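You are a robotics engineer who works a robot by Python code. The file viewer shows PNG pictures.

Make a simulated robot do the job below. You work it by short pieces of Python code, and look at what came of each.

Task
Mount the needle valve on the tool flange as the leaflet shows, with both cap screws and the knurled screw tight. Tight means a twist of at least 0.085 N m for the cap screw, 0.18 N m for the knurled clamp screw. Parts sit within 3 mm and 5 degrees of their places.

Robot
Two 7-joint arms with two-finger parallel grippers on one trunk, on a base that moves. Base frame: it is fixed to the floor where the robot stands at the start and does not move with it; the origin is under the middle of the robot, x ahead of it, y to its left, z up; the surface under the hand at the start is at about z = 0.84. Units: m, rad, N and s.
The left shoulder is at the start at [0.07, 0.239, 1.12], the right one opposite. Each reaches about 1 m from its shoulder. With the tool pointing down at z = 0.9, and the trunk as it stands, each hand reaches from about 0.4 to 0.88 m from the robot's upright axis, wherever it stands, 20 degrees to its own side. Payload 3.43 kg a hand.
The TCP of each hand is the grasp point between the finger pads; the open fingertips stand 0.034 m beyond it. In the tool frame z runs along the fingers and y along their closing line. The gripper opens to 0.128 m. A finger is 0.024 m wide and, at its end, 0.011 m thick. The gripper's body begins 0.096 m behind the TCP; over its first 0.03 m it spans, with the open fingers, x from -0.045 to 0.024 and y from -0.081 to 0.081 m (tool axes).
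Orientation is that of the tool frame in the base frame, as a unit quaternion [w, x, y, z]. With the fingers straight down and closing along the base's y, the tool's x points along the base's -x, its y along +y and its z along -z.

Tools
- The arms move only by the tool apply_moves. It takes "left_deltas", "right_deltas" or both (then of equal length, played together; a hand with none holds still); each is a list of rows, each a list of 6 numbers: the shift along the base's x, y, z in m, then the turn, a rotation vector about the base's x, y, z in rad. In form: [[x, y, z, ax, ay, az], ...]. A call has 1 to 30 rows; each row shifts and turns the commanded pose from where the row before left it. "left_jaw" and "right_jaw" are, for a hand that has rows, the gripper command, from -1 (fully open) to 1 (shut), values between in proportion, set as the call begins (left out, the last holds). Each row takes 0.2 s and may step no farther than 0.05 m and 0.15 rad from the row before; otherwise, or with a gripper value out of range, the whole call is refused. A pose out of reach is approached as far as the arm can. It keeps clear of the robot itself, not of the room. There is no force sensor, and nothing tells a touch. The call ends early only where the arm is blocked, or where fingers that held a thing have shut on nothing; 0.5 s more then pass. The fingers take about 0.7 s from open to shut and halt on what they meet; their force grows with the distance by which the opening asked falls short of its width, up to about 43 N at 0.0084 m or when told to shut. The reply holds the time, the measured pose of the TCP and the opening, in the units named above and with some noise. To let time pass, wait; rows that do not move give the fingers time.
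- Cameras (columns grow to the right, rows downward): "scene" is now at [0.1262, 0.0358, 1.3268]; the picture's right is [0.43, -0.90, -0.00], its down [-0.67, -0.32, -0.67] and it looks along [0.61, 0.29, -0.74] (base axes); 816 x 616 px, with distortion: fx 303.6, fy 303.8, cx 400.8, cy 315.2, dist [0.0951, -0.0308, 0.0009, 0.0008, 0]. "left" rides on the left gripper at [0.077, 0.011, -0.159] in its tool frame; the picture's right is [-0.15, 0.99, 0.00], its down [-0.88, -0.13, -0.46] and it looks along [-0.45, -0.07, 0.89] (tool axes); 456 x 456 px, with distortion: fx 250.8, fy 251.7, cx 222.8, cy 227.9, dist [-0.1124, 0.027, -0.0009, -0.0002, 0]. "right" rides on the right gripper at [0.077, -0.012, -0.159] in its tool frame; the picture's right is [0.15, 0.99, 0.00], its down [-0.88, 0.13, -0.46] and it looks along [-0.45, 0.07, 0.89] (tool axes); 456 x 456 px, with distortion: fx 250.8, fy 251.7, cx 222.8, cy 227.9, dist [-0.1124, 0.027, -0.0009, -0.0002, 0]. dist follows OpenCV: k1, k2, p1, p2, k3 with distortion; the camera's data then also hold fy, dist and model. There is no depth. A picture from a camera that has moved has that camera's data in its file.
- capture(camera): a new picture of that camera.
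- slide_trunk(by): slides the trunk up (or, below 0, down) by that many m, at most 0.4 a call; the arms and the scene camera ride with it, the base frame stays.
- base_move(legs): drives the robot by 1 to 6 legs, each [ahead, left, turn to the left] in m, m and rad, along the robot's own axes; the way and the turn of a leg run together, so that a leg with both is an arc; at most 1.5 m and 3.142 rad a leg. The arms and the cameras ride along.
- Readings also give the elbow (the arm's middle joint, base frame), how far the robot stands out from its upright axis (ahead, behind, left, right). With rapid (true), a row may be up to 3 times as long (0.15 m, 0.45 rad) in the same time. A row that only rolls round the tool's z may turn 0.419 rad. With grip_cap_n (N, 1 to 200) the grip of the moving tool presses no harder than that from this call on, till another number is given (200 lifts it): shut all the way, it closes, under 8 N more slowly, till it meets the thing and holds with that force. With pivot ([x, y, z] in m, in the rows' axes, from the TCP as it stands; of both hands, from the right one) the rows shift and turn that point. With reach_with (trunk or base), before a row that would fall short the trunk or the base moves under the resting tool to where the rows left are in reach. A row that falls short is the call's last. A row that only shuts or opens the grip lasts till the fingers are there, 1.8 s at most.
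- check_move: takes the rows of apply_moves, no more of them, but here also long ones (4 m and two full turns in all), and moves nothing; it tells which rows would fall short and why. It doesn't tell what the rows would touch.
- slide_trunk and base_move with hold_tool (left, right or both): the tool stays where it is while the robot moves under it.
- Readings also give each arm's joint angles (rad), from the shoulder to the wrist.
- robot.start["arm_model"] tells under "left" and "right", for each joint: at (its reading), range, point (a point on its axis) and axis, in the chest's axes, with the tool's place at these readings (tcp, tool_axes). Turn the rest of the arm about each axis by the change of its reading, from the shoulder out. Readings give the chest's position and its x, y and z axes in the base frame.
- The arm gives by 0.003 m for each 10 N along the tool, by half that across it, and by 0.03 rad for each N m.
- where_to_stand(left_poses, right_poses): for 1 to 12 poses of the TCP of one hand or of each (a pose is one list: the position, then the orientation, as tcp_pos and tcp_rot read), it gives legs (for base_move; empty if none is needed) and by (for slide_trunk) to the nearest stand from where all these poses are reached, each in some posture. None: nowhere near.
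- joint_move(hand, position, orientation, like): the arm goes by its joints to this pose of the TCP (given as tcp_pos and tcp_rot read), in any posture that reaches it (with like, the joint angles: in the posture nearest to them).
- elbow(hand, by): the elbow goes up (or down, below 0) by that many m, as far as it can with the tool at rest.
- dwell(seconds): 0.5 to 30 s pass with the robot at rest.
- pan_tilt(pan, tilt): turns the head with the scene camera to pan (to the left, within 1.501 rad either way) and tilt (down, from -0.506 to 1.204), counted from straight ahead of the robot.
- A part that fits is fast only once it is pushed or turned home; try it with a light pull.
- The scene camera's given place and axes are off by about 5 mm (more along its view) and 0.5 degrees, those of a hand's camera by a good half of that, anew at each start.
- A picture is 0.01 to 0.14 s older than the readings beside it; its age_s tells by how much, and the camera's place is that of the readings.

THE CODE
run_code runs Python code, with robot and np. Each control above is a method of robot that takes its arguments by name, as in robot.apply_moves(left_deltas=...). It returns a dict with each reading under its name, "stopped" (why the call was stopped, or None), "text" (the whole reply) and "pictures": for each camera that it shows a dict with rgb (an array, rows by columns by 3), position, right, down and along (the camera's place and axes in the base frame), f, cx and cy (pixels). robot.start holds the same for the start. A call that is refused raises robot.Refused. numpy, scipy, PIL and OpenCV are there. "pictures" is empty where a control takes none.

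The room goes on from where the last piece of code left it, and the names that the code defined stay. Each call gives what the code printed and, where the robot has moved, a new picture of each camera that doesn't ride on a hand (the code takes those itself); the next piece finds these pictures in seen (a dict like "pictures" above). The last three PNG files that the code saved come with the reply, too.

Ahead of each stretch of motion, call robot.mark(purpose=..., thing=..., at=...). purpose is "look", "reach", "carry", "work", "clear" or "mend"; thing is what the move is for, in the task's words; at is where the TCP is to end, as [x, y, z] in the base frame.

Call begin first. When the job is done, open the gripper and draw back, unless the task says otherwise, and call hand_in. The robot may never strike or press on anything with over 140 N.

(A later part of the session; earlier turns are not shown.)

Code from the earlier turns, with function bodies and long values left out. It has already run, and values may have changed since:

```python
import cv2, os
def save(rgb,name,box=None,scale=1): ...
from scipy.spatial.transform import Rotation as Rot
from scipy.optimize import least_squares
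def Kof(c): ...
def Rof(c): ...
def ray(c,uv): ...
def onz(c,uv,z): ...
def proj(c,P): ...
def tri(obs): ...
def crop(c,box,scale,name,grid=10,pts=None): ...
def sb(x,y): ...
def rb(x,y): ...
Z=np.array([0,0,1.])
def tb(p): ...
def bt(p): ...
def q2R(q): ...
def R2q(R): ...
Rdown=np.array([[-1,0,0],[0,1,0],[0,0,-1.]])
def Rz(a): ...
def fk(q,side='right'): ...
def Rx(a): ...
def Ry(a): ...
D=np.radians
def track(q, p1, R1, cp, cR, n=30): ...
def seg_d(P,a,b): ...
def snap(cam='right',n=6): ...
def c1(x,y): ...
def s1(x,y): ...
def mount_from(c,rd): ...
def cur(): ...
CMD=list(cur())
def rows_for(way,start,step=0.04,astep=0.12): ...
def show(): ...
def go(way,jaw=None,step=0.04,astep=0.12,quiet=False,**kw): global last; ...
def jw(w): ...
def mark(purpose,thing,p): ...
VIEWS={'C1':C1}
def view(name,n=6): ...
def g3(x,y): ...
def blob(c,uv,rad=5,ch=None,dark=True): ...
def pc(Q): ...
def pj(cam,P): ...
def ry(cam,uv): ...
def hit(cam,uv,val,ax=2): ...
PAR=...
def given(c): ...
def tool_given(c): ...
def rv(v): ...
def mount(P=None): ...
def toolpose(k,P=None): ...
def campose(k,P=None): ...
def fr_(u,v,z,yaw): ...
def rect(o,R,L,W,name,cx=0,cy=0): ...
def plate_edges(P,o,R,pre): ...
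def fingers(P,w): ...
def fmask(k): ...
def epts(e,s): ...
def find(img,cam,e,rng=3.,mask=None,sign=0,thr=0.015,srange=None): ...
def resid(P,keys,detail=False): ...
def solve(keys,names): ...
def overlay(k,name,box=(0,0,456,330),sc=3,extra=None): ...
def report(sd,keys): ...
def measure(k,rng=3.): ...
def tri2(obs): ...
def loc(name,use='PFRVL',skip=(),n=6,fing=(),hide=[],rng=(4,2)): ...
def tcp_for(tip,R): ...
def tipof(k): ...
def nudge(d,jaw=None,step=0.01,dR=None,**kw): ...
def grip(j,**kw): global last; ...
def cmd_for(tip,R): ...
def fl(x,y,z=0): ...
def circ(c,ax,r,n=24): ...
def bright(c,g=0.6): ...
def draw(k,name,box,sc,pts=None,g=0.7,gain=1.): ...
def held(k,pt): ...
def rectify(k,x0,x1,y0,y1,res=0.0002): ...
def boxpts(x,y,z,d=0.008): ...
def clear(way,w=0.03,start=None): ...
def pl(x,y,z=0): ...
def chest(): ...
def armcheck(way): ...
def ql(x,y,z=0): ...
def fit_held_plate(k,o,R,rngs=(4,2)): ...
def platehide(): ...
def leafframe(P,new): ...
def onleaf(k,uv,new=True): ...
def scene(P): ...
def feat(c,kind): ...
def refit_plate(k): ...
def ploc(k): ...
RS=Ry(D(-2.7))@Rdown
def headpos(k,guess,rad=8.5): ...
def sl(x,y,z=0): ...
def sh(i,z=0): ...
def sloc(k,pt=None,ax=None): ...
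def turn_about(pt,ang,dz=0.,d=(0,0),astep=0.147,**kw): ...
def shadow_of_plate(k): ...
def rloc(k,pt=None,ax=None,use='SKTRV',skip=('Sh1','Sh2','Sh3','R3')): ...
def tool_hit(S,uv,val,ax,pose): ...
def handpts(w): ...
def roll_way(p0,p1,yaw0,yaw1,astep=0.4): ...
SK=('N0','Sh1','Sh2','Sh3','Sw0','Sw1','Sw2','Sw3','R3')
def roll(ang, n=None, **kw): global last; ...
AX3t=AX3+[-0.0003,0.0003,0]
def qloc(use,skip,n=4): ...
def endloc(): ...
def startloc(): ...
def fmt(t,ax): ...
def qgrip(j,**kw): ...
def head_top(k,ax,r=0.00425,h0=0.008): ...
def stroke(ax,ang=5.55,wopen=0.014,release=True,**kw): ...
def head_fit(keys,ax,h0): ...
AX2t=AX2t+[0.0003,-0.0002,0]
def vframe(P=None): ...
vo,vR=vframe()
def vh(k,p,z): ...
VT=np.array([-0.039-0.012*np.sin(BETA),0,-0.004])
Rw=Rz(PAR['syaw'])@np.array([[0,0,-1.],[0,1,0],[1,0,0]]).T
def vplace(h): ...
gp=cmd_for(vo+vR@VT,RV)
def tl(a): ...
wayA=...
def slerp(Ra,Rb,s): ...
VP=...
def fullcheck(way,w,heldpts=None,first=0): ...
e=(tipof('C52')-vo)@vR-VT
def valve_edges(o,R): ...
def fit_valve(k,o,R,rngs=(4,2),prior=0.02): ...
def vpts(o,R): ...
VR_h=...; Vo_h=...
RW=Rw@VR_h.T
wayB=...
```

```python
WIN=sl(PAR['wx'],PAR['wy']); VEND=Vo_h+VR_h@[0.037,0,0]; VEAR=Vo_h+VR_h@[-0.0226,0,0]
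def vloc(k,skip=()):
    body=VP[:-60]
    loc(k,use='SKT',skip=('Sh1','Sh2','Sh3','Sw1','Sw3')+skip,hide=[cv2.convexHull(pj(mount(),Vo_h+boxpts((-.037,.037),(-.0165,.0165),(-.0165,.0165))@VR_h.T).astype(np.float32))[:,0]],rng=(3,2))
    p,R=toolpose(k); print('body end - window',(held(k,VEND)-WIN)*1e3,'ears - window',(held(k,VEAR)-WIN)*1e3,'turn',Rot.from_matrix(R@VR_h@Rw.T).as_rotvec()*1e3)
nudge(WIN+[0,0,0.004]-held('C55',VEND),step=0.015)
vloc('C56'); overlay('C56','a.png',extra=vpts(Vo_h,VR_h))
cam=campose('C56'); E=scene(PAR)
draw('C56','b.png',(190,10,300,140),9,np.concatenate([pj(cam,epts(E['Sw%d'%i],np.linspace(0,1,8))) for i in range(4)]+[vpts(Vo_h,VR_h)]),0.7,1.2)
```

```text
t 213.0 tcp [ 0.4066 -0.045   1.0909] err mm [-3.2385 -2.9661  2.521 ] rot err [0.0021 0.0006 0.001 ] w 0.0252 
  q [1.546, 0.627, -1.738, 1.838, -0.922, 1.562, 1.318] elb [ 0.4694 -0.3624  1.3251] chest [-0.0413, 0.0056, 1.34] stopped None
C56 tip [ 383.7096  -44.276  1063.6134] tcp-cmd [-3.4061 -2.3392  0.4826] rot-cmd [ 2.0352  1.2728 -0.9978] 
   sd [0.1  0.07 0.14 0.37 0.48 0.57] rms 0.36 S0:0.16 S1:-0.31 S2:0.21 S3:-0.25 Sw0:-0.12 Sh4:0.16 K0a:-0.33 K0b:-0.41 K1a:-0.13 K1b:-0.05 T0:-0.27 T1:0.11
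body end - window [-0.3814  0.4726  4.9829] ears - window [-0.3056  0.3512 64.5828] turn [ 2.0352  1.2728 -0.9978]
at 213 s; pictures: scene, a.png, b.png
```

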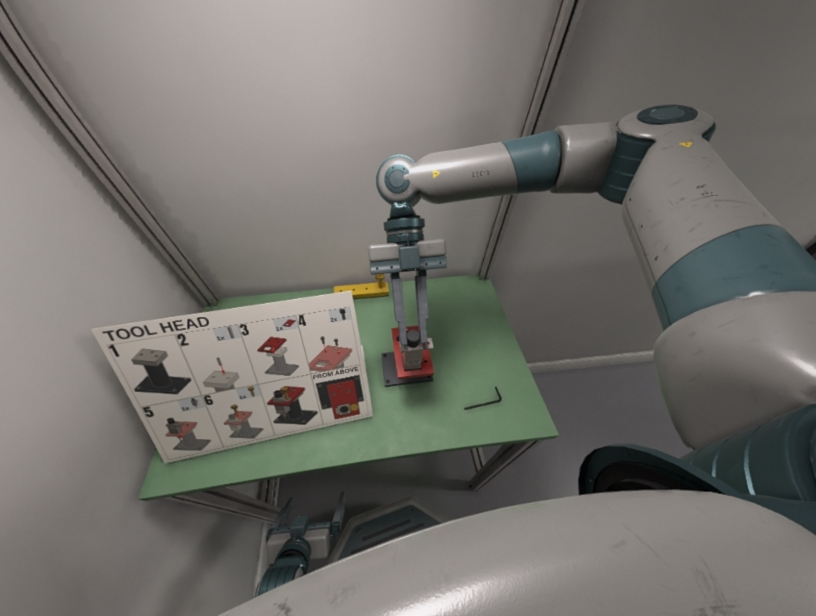

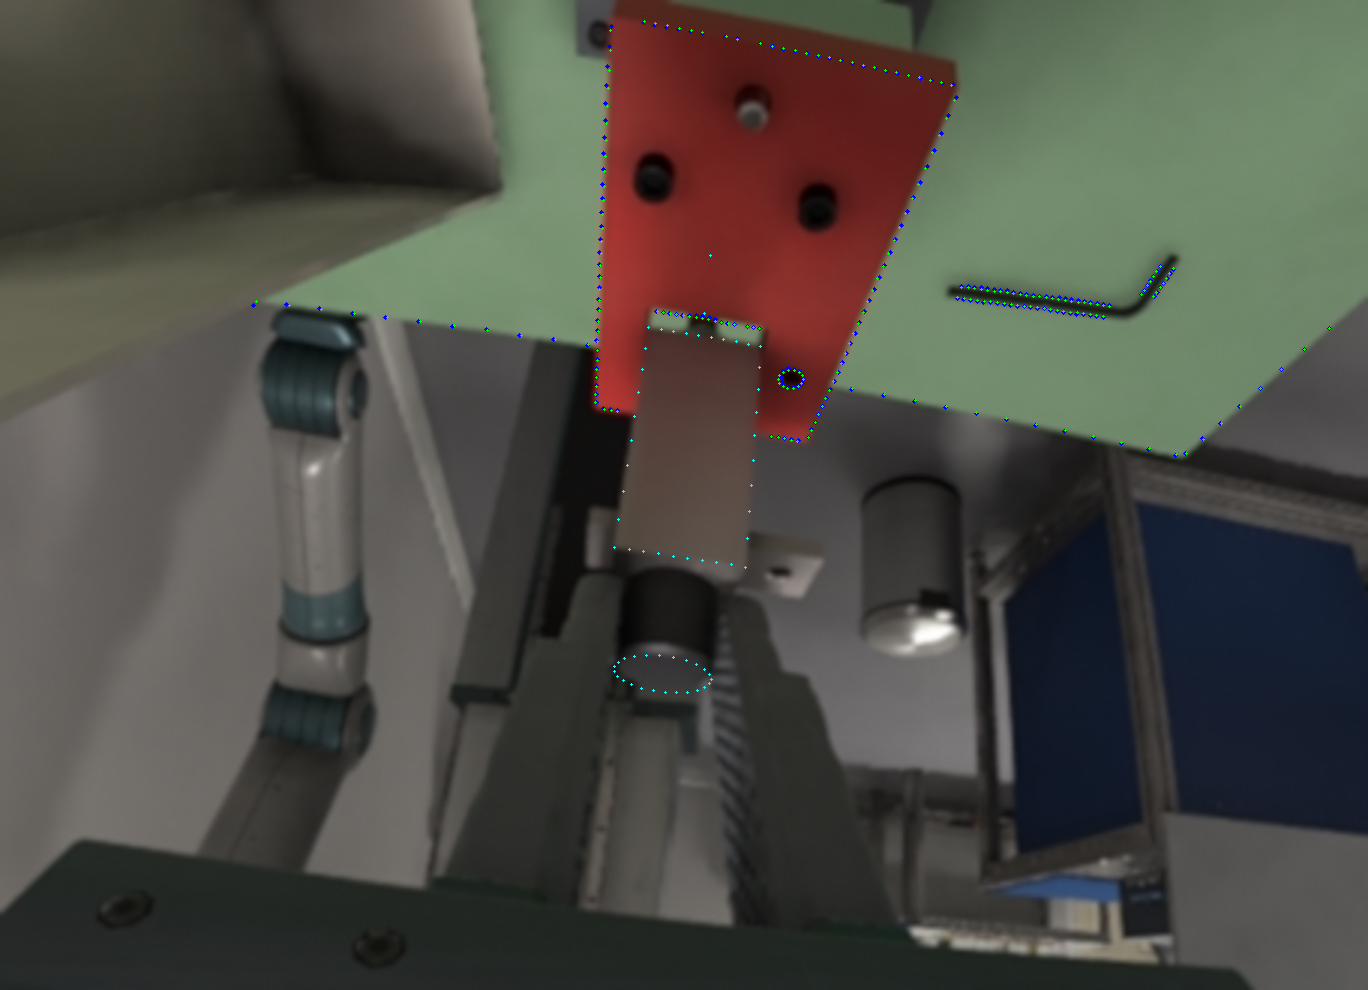

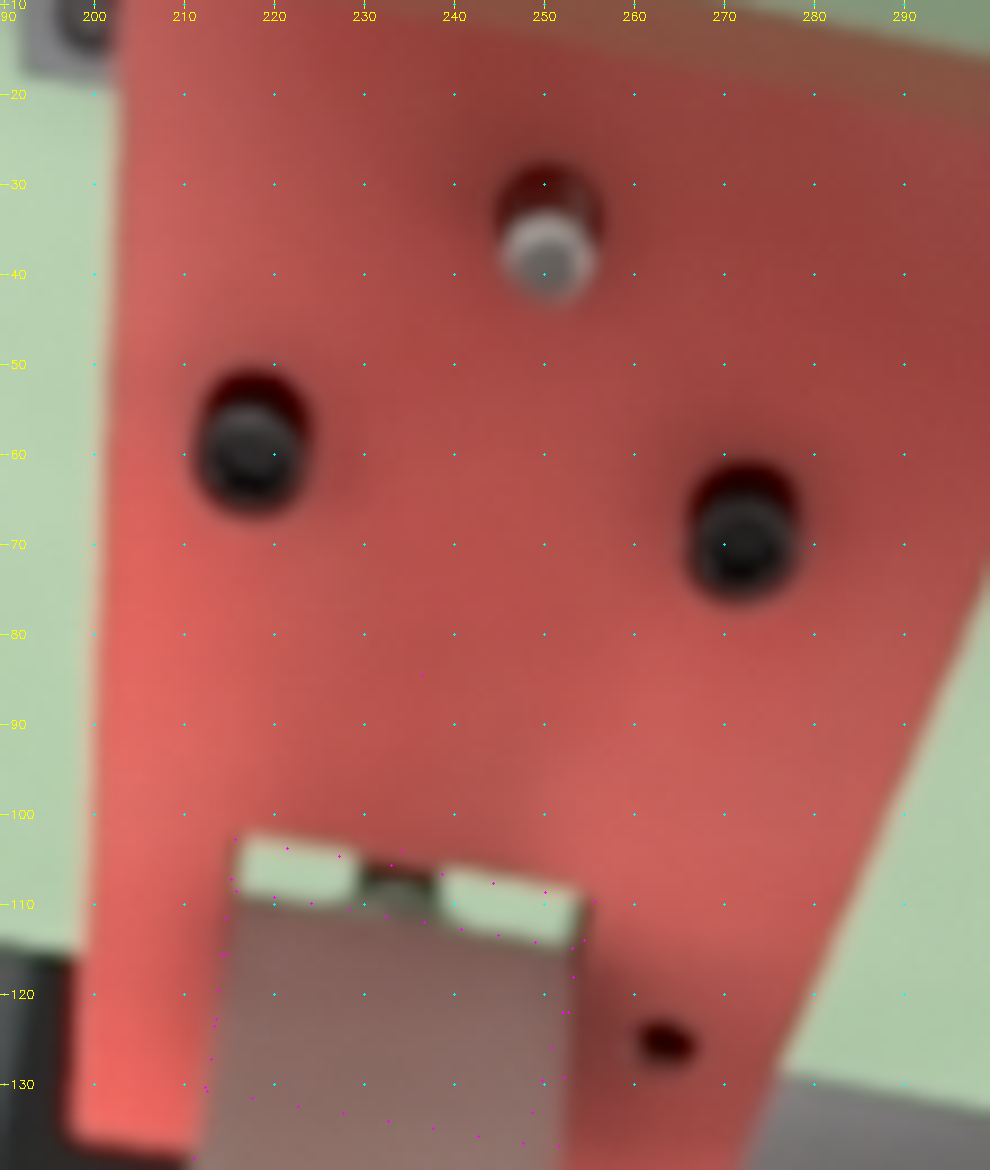

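```python
p0=CMD[0]+[0.0003,-0.0004,0]
go([(p0-[0,0,0.002],RW),(p0-[0,0,0.010],RW,0.003)])
vloc('C57',('Sw0',)); e=held('C57',VEND)-WIN
if e[2]<-0.004:
    ee=held('C57',VEAR)-WIN
    nudge([-0.5*ee[0],-0.5*ee[1],-ee[2]+0.003],step=0.007)
    vloc('C58',('Sw0',)); overlay('C58','a.png',extra=vpts(Vo_h,VR_h))
    draw('C58','b.png',(170,100,310,240),8,vpts(Vo_h,VR_h),0.7,1.2)
```

```text
t 214.2 tcp [ 0.4063 -0.0451  1.0791] err mm [-3.8918 -2.6379  0.721 ] rot err [0.0021 0.0006 0.001 ] w 0.0252 
  q [1.531, 0.627, -1.744, 1.831, -0.937, 1.555, 1.307] elb [ 0.4689 -0.3657  1.3181] chest [-0.0414, 0.0056, 1.34] stopped None
C57 tip [ 384.0672  -45.1322 1053.3763] tcp-cmd [-3.3556 -2.7874  0.2519] rot-cmd [ 1.9163  0.9913 -0.7818] 
   sd [0.1  0.07 0.16 0.41 0.48 0.56] rms 0.34 S0:0.13 S1:-0.23 S2:0.24 S3:-0.26 Sh4:0.18 K0a:-0.36 K0b:-0.40 K1a:-0.15 K1b:-0.05 T0:-0.28 T1:0.11
body end - window [-0.0003 -0.3926 -5.2529] ears - window [ 0.0587 -0.5068 54.3469] turn [ 1.9163  0.9913 -0.7818]
t 216.1 tcp [ 0.406  -0.0445  1.0283] err mm [-4.1743 -2.3321  1.2679] rot err [0.0002 0.001  0.0017] w 0.0252 
  q [1.454, 0.611, -1.775, 1.791, -1.009, 1.517, 1.267] elb [ 0.4668 -0.361   1.2902] chest [-0.0415, 0.006, 1.34] stopped None
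C58 tip [ 383.7411  -44.9255 1001.9698] tcp-cmd [-3.6268 -2.7909  0.1693] rot-cmd [-1.4129  2.0033 -2.577 ] 
   sd [0.11 0.06 0.12 0.48 0.47 0.61] rms 0.40 S0:-0.00 S1:0.04 S3:-0.09 K0a:-0.45 K0b:-0.70 K1a:-0.17 K1b:-0.36 T0:-0.16
body end - window [ -0.4114  -0.4729 -56.6642] ears - window [-0.2919 -0.3888  2.9356] turn [-1.4129  2.0033 -2.577 ]
at 216 s; pictures: scene, a.png, b.png
```

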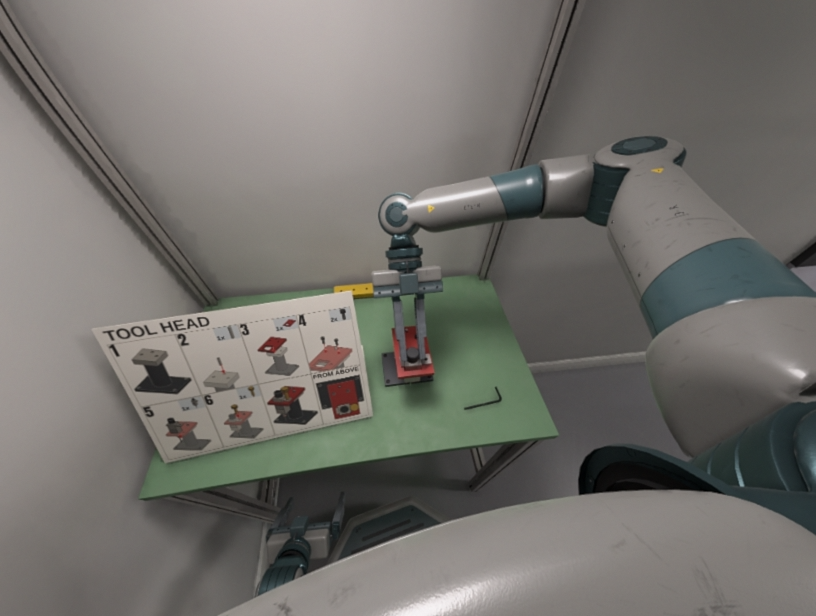

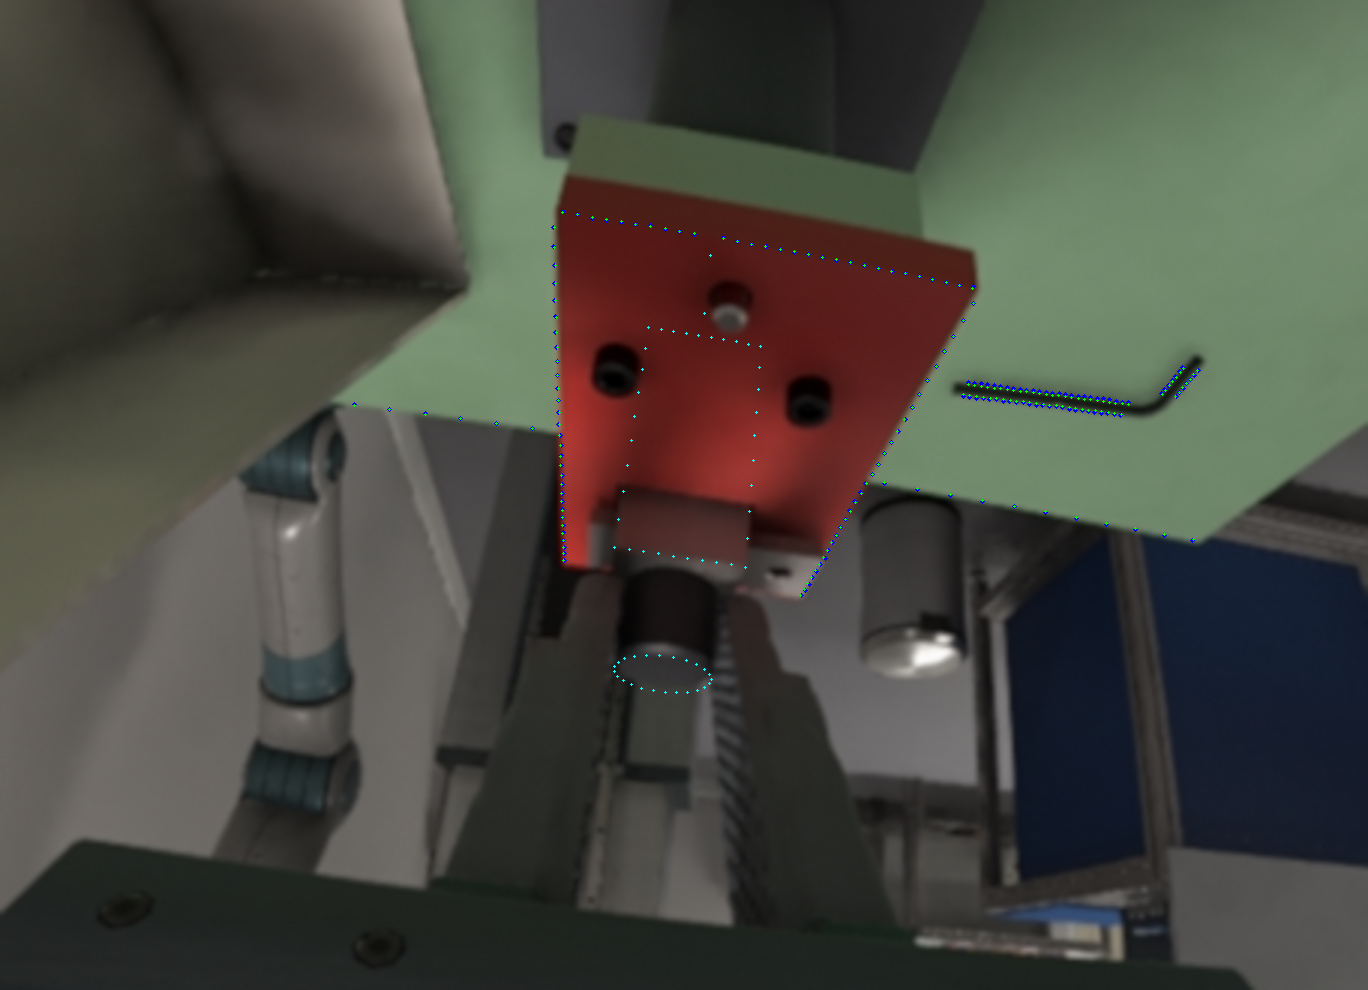

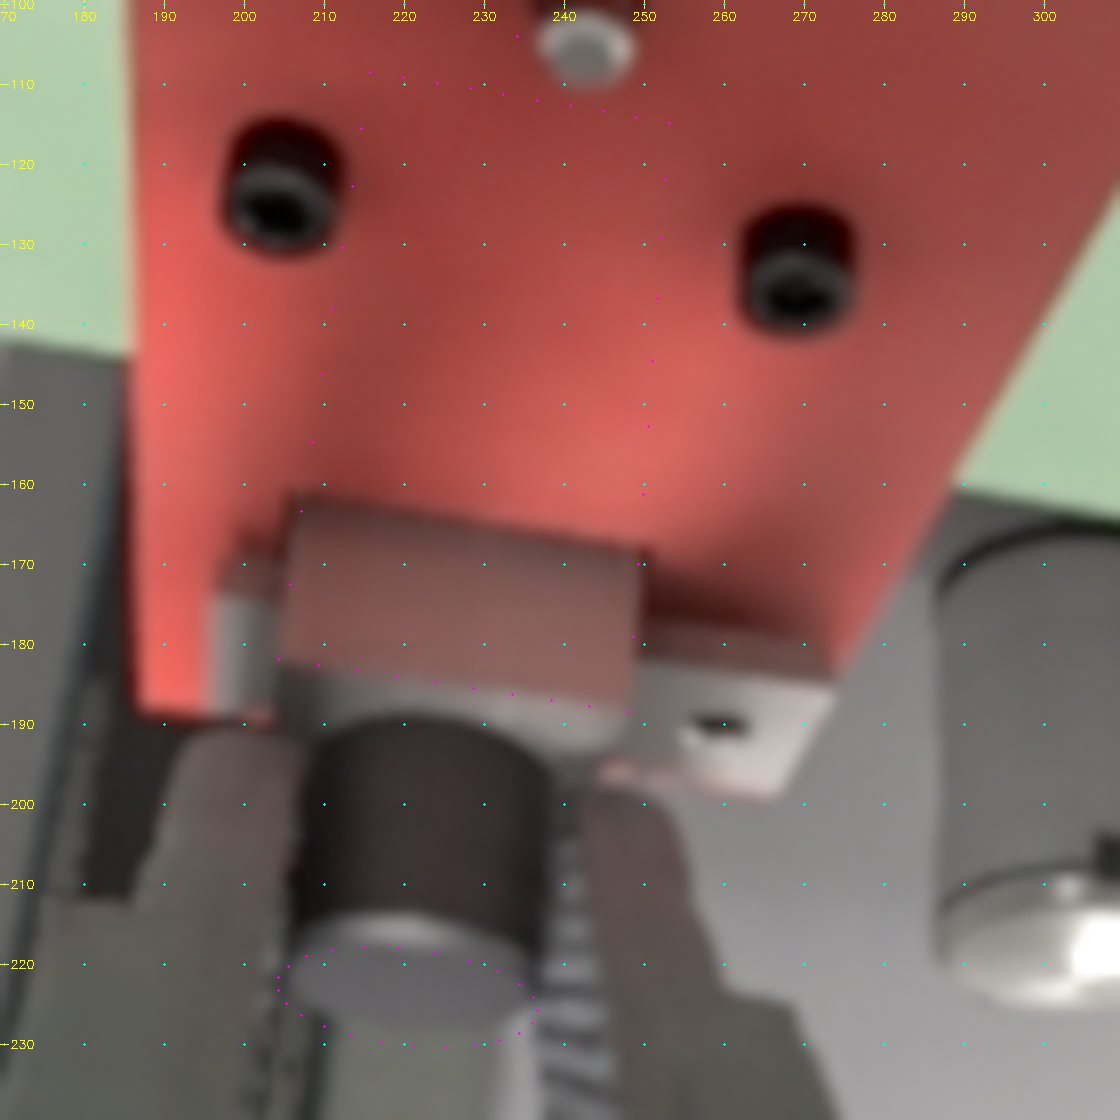

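```python
nudge([0.0003,0.0003,-0.0052],step=0.002)
vloc('C59',('Sw0',))
cam=campose('C59')
ex=np.concatenate([pj(cam,circ(a+[0,0,h],Z,0.005,16)) for a in (AX2t,AX3t+[0.0003,-0.0002,0]) for h in (0,0.006)]+[pj(cam,circ(fl(0.02,0,0.016),Z,0.003,12)),pj(cam,circ(sh(4,0.005),Z,0.0038,12))])
draw('C59','b.png',(180,85,300,215),9,ex,0.7,1.2)
```

```text
t 216.9 tcp [ 0.4067 -0.0452  1.0237] err mm [-3.7921 -3.3425  1.8679] rot err [-0.0001  0.0029 -0.0003] w 0.0252 
  q [1.449, 0.607, -1.778, 1.785, -1.014, 1.515, 1.264] elb [ 0.4696 -0.3582  1.2853] chest [-0.0415, 0.0057, 1.34] stopped None
C59 tip [383.7891 -44.9014 997.9426] tcp-cmd [-3.8776 -3.0096  1.3412] rot-cmd [-3.3511  2.0467 -2.2116] 
   sd [0.11 0.06 0.12 0.5  0.47 0.65] rms 0.44 S0:0.01 S1:0.05 S3:-0.05 K0a:-0.47 K0b:-0.82 K1a:-0.20 K1b:-0.39 T0:-0.19
body end - window [ -0.3671  -0.6094 -60.6912] ears - window [-0.2449 -0.4098 -1.0917] turn [-3.3511  2.0467 -2.2116]
at 217 s; pictures: scene, b.png
```

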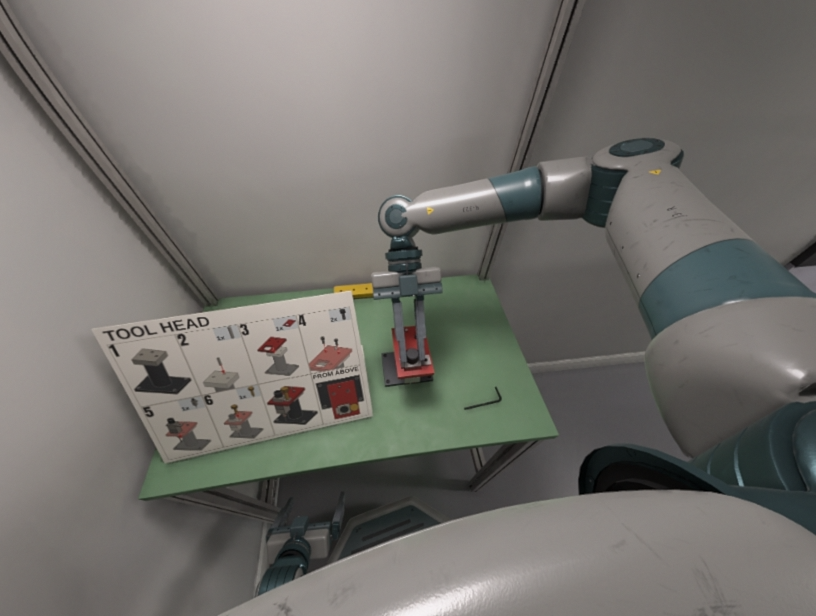

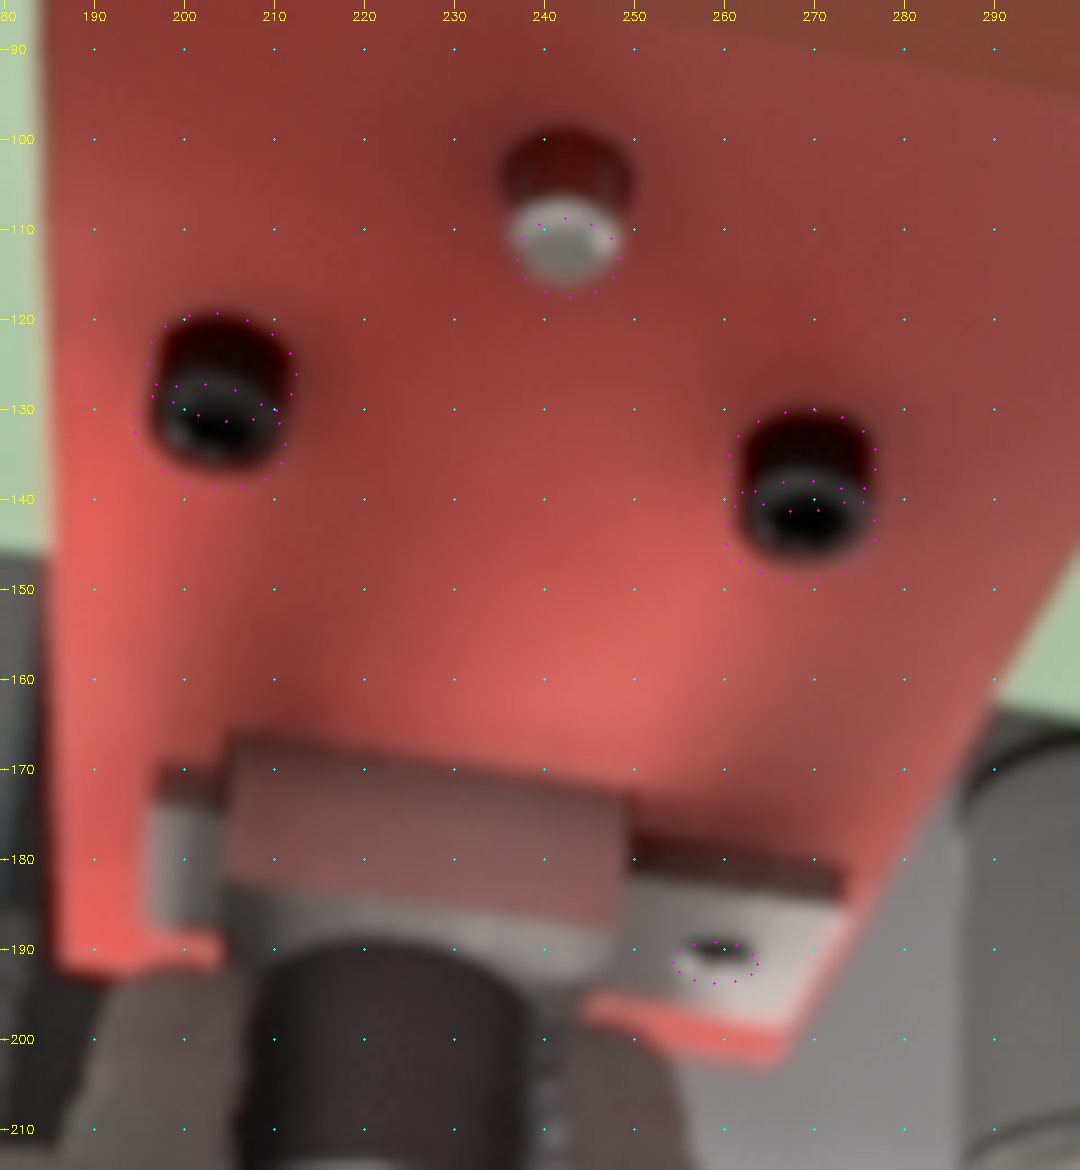

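```python
mark('work','needle valve',CMD[0]-[0,0,0.002])
nudge([0.0002,0.0002,-0.0022],step=0.0015)
vloc('C60',('Sw0',))
# knurled screw in the rack, from the earlier close views
def knurl_fit(keys,x0):
    x=np.array(x0,float)
    for it in range(3):
        M=[]
        for k in keys:
            cam=campose(k); d=x[:3]*1e-3-cam[0]; a0=np.arctan2(d[1],d[0])/(2*np.pi)
            m=find(feat(VIEWS[k],'yel'),cam,('c',x[:3]*1e-3,np.eye(3),x[3]*1e-3),3,fmask(k),1,0.003,(a0-0.22,a0+0.22,17))
            if m is not None: M.append((cam,m))
        f=lambda x: np.concatenate([((m[:,1:3]-pj(cam,epts(('c',x[:3]*1e-3,np.eye(3),x[3]*1e-3),m[:,0])))*m[:,3:5]).sum(1) for cam,m in M])
        s=least_squares(f,x,loss='soft_l1',f_scale=0.2); x=s.x
    return x,np.std(s.fun)
KN,e=knurl_fit(['C2','C3','C4','C5','C6','C25','C26','C33','C34'],[713,-2,911,12]); print(KN,e)
c0=KN[:3]*1e-3
for k,nm,box in (('C26','a.png',(60,155,160,255)),('C6','b.png',(15,150,115,250))):
    cam=campose(k); draw(k,nm,box,10,np.concatenate([pj(cam,circ(c0,Z,KN[3]*1e-3)),pj(cam,circ(c0-[0,0,0.01],Z,KN[3]*1e-3)),pj(cam,circ(np.r_[c0[:2],PAR['rz']],Z,0.006,16))]),0.7,1.3)
```

```text
t 217.5 tcp [ 0.4067 -0.0452  1.0236] err mm [-3.9921 -3.5425  3.9679] rot err [-0.0018  0.004   0.0008] w 0.0252 
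  q [1.447, 0.606, -1.777, 1.782, -1.014, 1.517, 1.262] elb [ 0.4696 -0.3582  1.2853] chest [-0.0413, 0.0055, 1.3396] stopped None
C60 tip [383.8366 -44.9269 997.9059] tcp-cmd [-3.9903 -3.2485  3.4684] rot-cmd [-2.5255  3.6255 -1.8791] 
   sd [0.11 0.06 0.12 0.5  0.46 0.65] rms 0.43 S0:0.01 S1:0.05 S3:-0.05 K0a:-0.46 K0b:-0.83 K1a:-0.22 K1b:-0.42 T0:-0.18
body end - window [ -0.4517  -0.5642 -60.7352] ears - window [-0.2355 -0.4139 -1.1357] turn [-2.5255  3.6255 -1.8791]
[712.7589  -1.6558 913.7457  12.0678] 0.36897242618859166
at 218 s; pictures: scene, a.png, b.png
```

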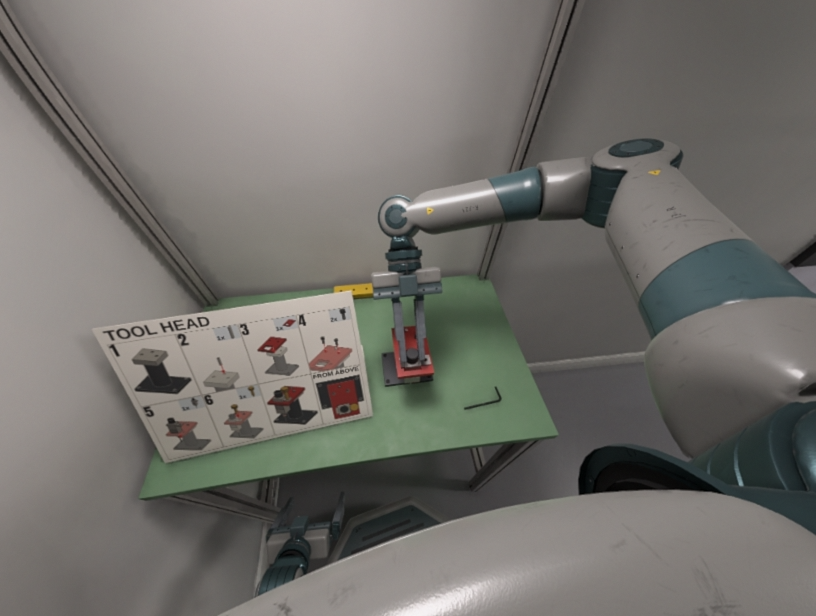

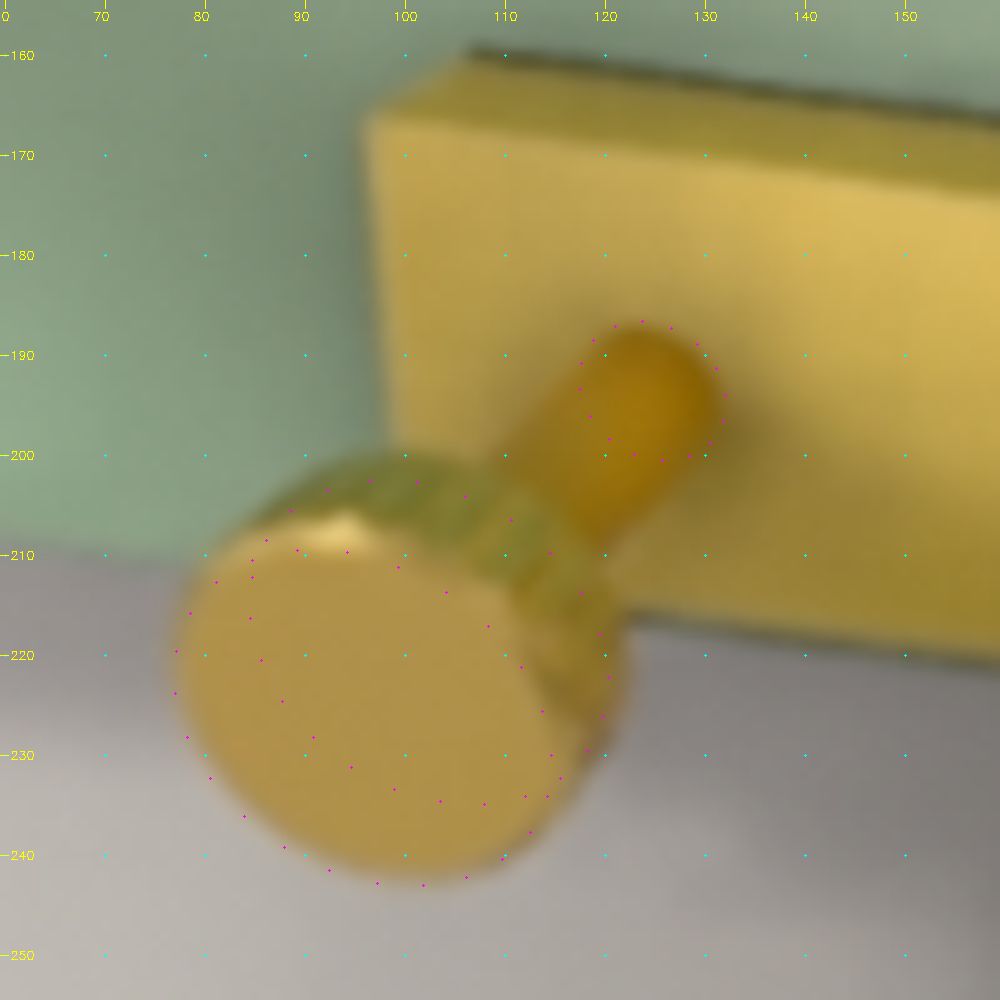

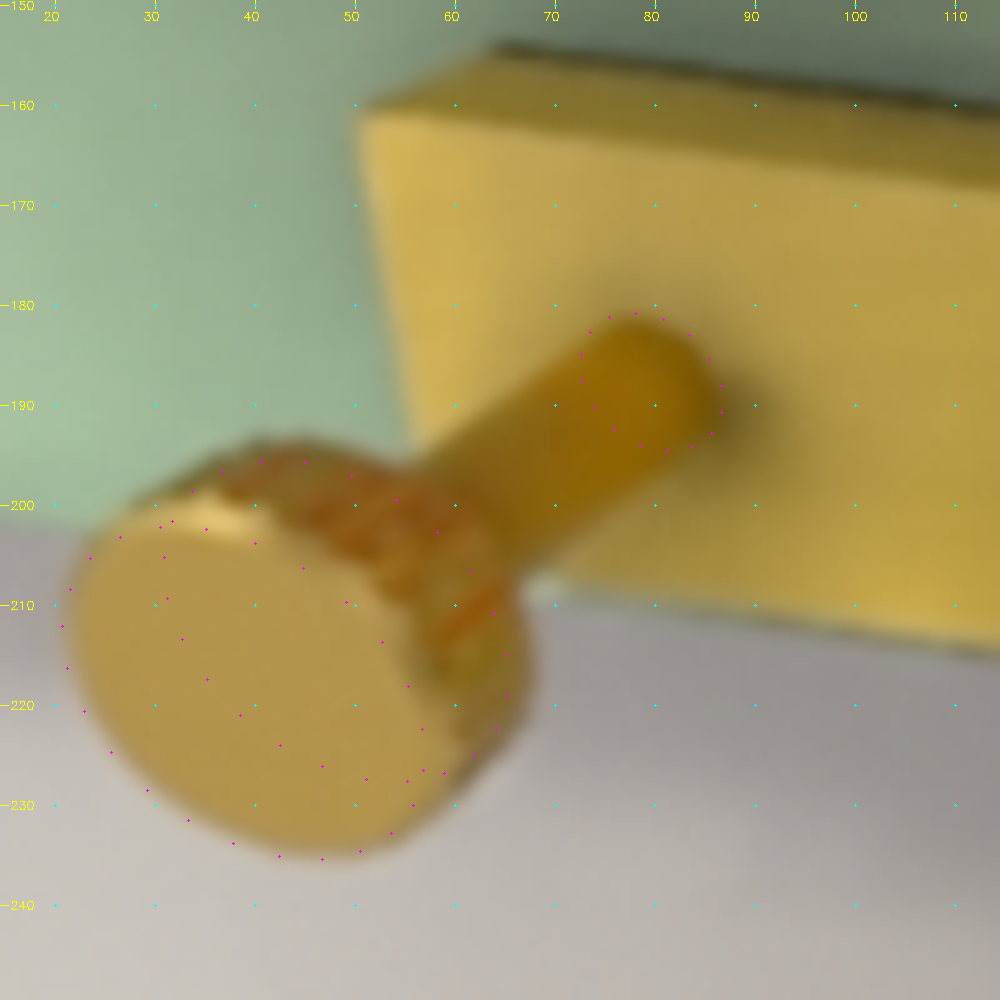

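```python
KC=np.array([0.7127,-0.0017,PAR['rz']])
OFF=np.array([-0.0040,-0.001,0.0])
p0=CMD[0]+[0,0,0.003]
w1=[(p0-0.05*RW[:,2]+[0,0,0.005],RW,0.015)]
w2=[((0.53,-0.05,1.09),Ry(D(18))@Rz(D(-130))@Rdown),((0.61,-0.03,1.065),Rz(D(-60))@Rdown),((0.675,-0.006,1.01),RS)]
w3=[(cmd_for(KC+[0,0,0.066],RS),RS,0.02)]
fullcheck(w1+w2+w3,0.038); armcheck(w1+w2+w3)
if clear(w1+w2+w3,0.038)>0.01:
    go([(p0,RW)],quiet=True)
    mark('clear','needle valve',w1[0][0])
    qgrip(jw(0.038)); go(w1,quiet=True)
    loc('C61',use='SKT',skip=SK+('Sh4','S2'))
    mark('reach','knurled clamp screw',cmd_for(KC+[0,0,0.041],RS))
    go(w2,astep=0.145); go(w3)
    loc('C62',use='RVN',skip=('N1',))
    overlay('C62','a.png'); draw('C61','b.png',(160,40,320,220),7,None,0.7,1.2)
```

```text
arm-things 0.188 hand-things 0.014 | held: things 9.000 leaflet 9.000 table 9.000
  arm-things 0.242 hand-things 0.050 | held: things 9.000 leaflet 9.000 table 9.000
  arm-things 0.290 hand-things 0.080 | held: things 9.000 leaflet 9.000 table 9.000
  arm-things 0.260 hand-things 0.066 | held: things 9.000 leaflet 9.000 table 9.000
  arm-things 0.231 hand-things 0.015 | held: things 9.000 leaflet 9.000 table 9.000
  q [ 1.51  0.59 -1.75  1.69 -0.95  1.61  1.22] err 0.000 elbow [ 0.474 -0.35   1.31 ] forearm-leaflet 0.113
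  q [ 1.55  0.62 -1.62  1.73 -1.29  1.61  0.4 ] err 0.000 elbow [ 0.47  -0.363  1.332] forearm-leaflet 0.156
  q [ 1.53  0.57 -1.61  1.68 -1.61  1.51 -0.82] err 0.000 elbow [ 0.477 -0.343  1.322] forearm-leaflet 0.195
  q [ 1.47  0.45 -1.66  1.41 -1.68  1.4  -2.  ] err 0.000 elbow [ 0.489 -0.294  1.297] forearm-leaflet 0.180
  q [ 1.41  0.37 -1.67  1.17 -1.69  1.34 -2.15] err 0.000 elbow [ 0.491 -0.258  1.269] forearm-leaflet 0.180
clearance (leaflet, wall): [(0.026, 0.101), (0.045, 0.098), (0.082, 0.089), (0.09, 0.052), (0.1, 0.011)]
C61 tip [ 418.0906  -44.2799 1038.9309] tcp-cmd [-3.1423 -2.5617 -0.7097] rot-cmd [-3.2823  4.9637 -1.3438] 
   sd [0.17 0.07 0.2  0.51 0.51 0.68] rms 0.34 S0:0.01 S1:0.02 S3:-0.04 K0a:-0.40 K0b:-0.66 K1a:-0.13 K1b:-0.11 T0:-0.16 T1:0.08
t 225.4 tcp [ 0.6705 -0.0104  1.0094] err mm [-4.5288 -4.4025 -0.6   ] rot err [0.0009 0.0001 0.003 ] w 0.038 
  q [1.468, 0.466, -1.655, 1.426, -1.691, 1.407, -1.998] elb [ 0.4888 -0.2971  1.298 ] chest [-0.0425, 0.0047, 1.3422] stopped None
t 226.6 tcp [ 0.7111 -0.0039  0.9602] err mm [-4.0434 -3.1511 -0.5674] rot err [0.0009 0.0001 0.0011] w 0.038 
  q [1.401, 0.379, -1.662, 1.185, -1.702, 1.342, -2.142] elb [ 0.4915 -0.2644  1.27  ] chest [-0.0421, 0.0052, 1.3422] stopped None
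C62 tip [712.2217  -2.108  926.6976] tcp-cmd [-4.4173 -1.4729 -0.1048] rot-cmd [1.8969 1.7948 0.259 ] 
   sd [0.16 0.15 0.23 1.18 1.17 0.96] rms 0.19 R0:-0.00 R1:0.01 R2:0.00 R3:-0.01
at 227 s; pictures: scene, a.png, b.png
```

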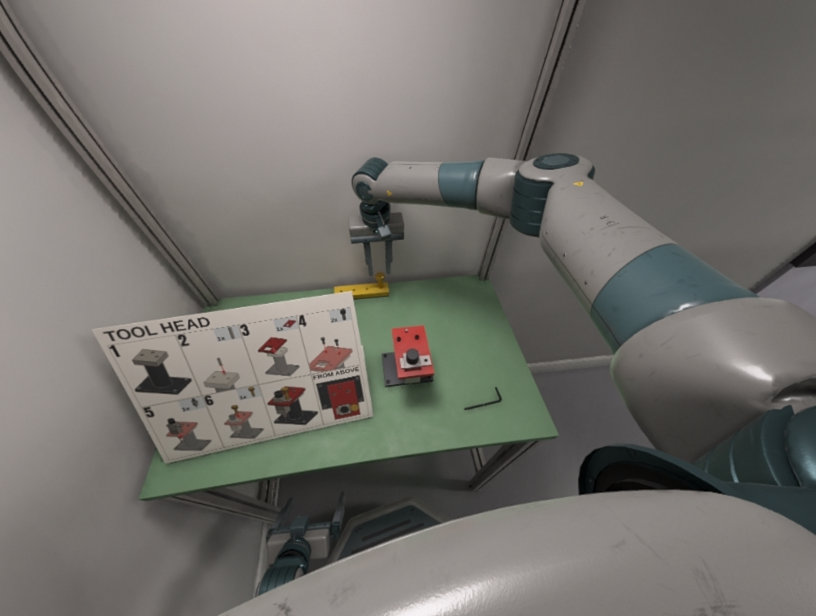

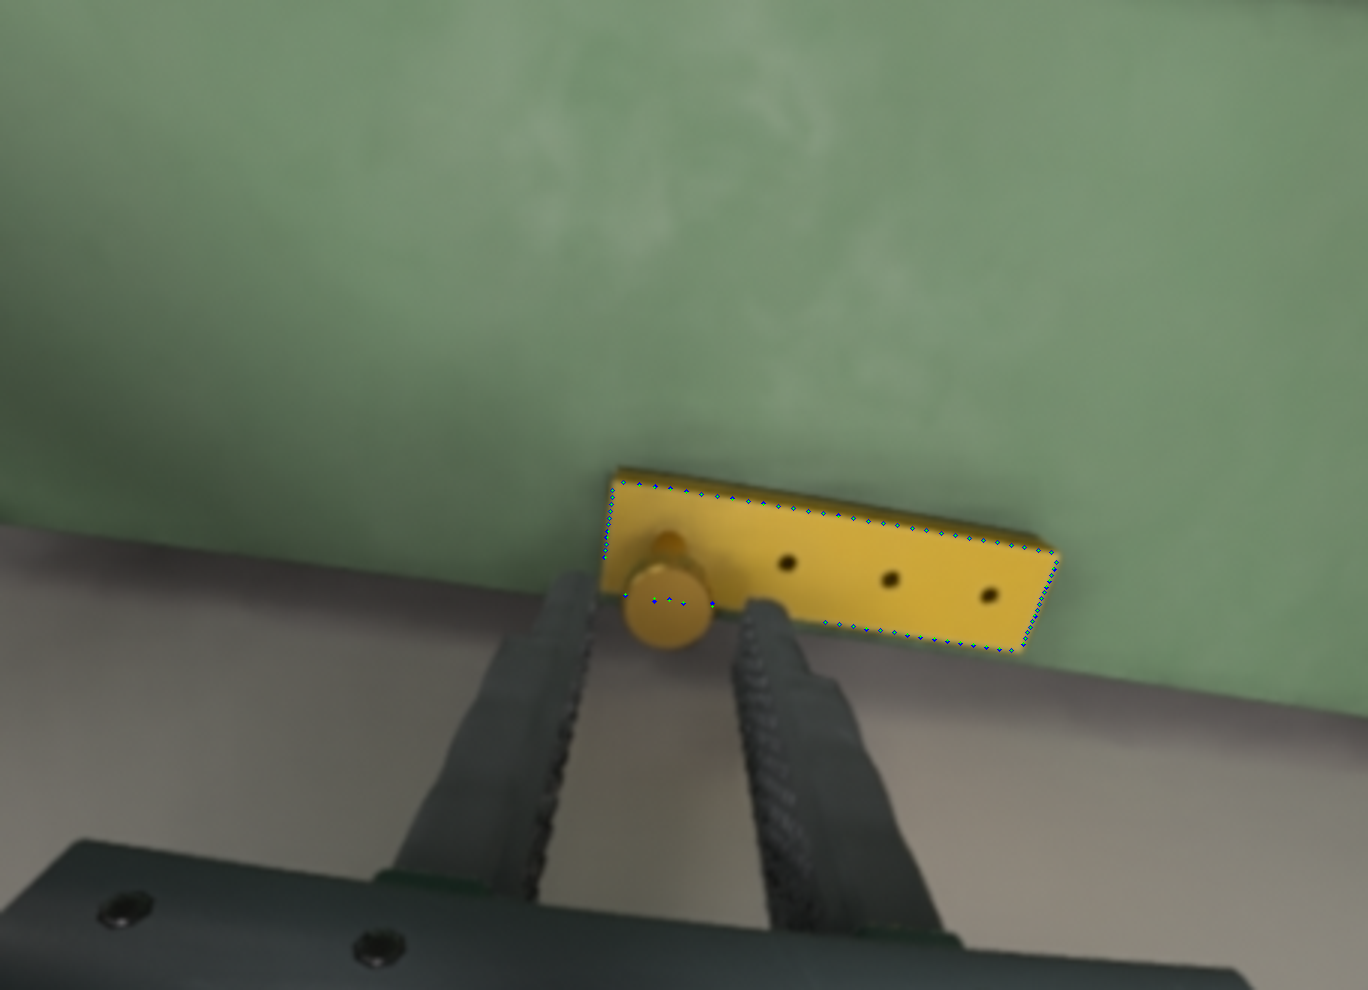

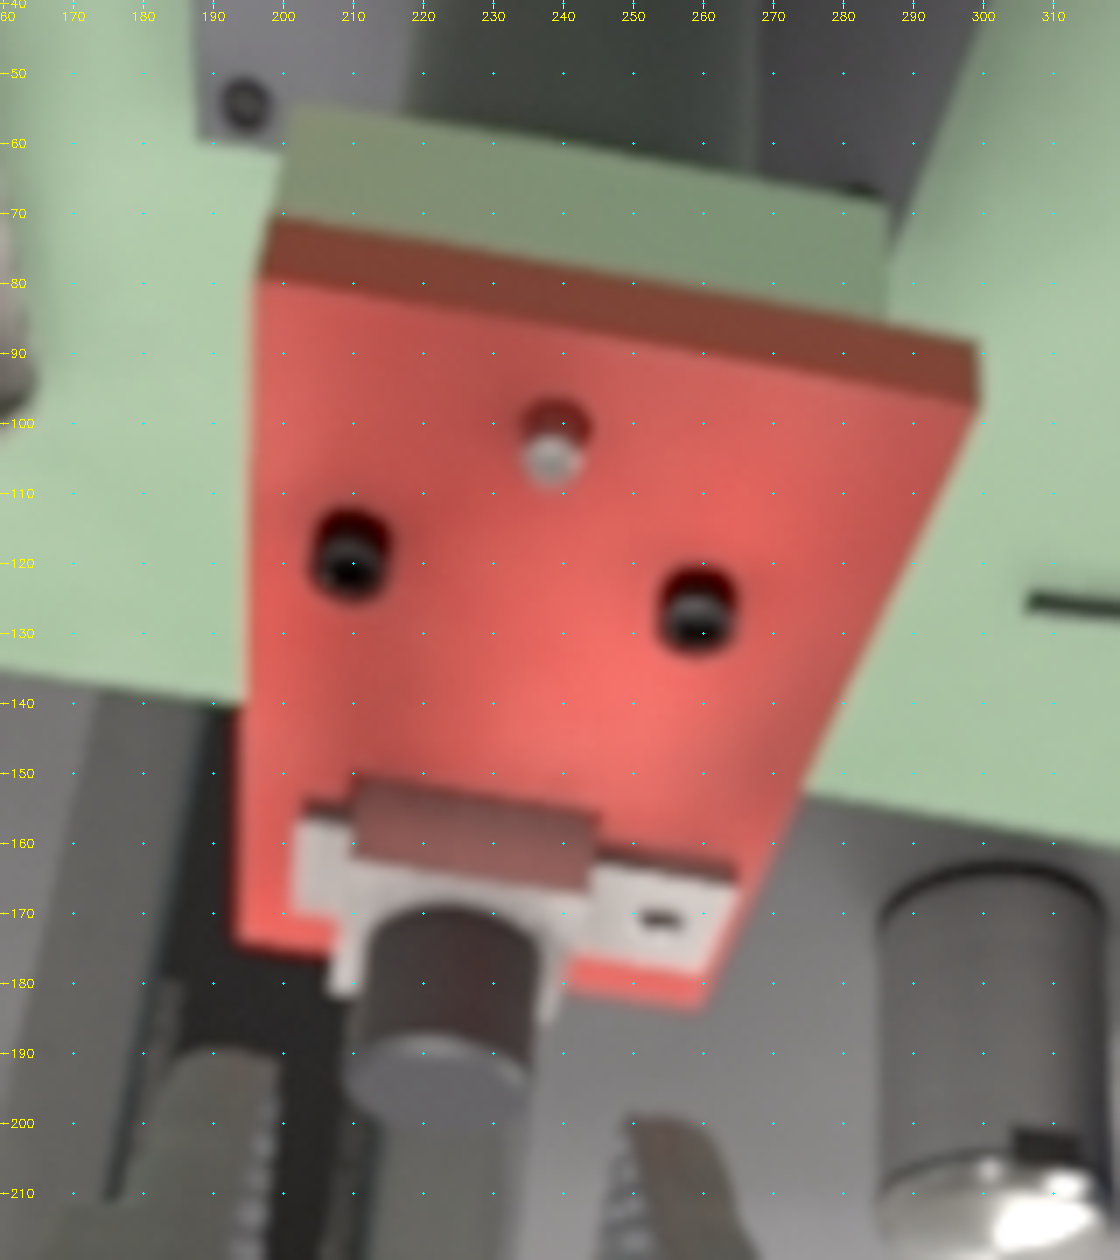

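```python
nudge(KC+[0,0,0.040]-tipof('C62'),step=0.009)
loc('C63',use='RT',skip=('T0',)); e=tipof('C63')-KC; print(e*1e3)
def kpts(cam,c,ax):
    return np.concatenate([pj(cam,circ(c-0.052*ax,ax,0.0122)),pj(cam,circ(c,ax,0.0055,12)),pj(cam,circ(c+0.014*ax,ax,0.003,8))])
draw('C63','a.png',(175,160,275,245),11,kpts(campose('C63'),KC,-Z),0.7,1.3)
if abs(e[0])<0.0015 and abs(e[1])<0.001:
    grip(1); loc('C64',use='RT',skip=('T0',)); draw('C64','b.png',(175,160,275,245),11,kpts(campose('C64'),KC,-Z),0.7,1.3)
```

```text
t 227.6 tcp [ 0.7119 -0.0034  0.9352] err mm [-3.7017 -3.1377  0.325 ] rot err [ 0.0005 -0.0019  0.0011] w 0.038 
  q [1.368, 0.363, -1.67, 1.15, -1.719, 1.309, -2.154] elb [ 0.4891 -0.2588  1.2537] chest [-0.0422, 0.005, 1.3422] stopped None
C63 tip [712.7559  -1.4927 901.755 ] tcp-cmd [-4.4396 -1.2056  0.8415] rot-cmd [ 0.0948 -0.5058  1.0098] 
   sd [0.14 0.12 0.21 1.21 1.2  0.9 ] rms 0.28 R0:0.15 R1:-0.03 R2:0.04 R3:-0.03
[ 0.0559  0.2073 40.9498]
width 0.0248 None 228.2
C64 tip [712.9668  -1.6999 901.4424] tcp-cmd [-4.1976 -1.4058  0.5304] rot-cmd [-0.0688  0.4086  0.1214] 
   sd [0.13 0.11 0.21 1.16 1.19 0.89] rms 0.26 R0:0.03 R1:-0.02 R2:0.01 R3:-0.03
at 228 s; pictures: scene, a.png, b.png
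```

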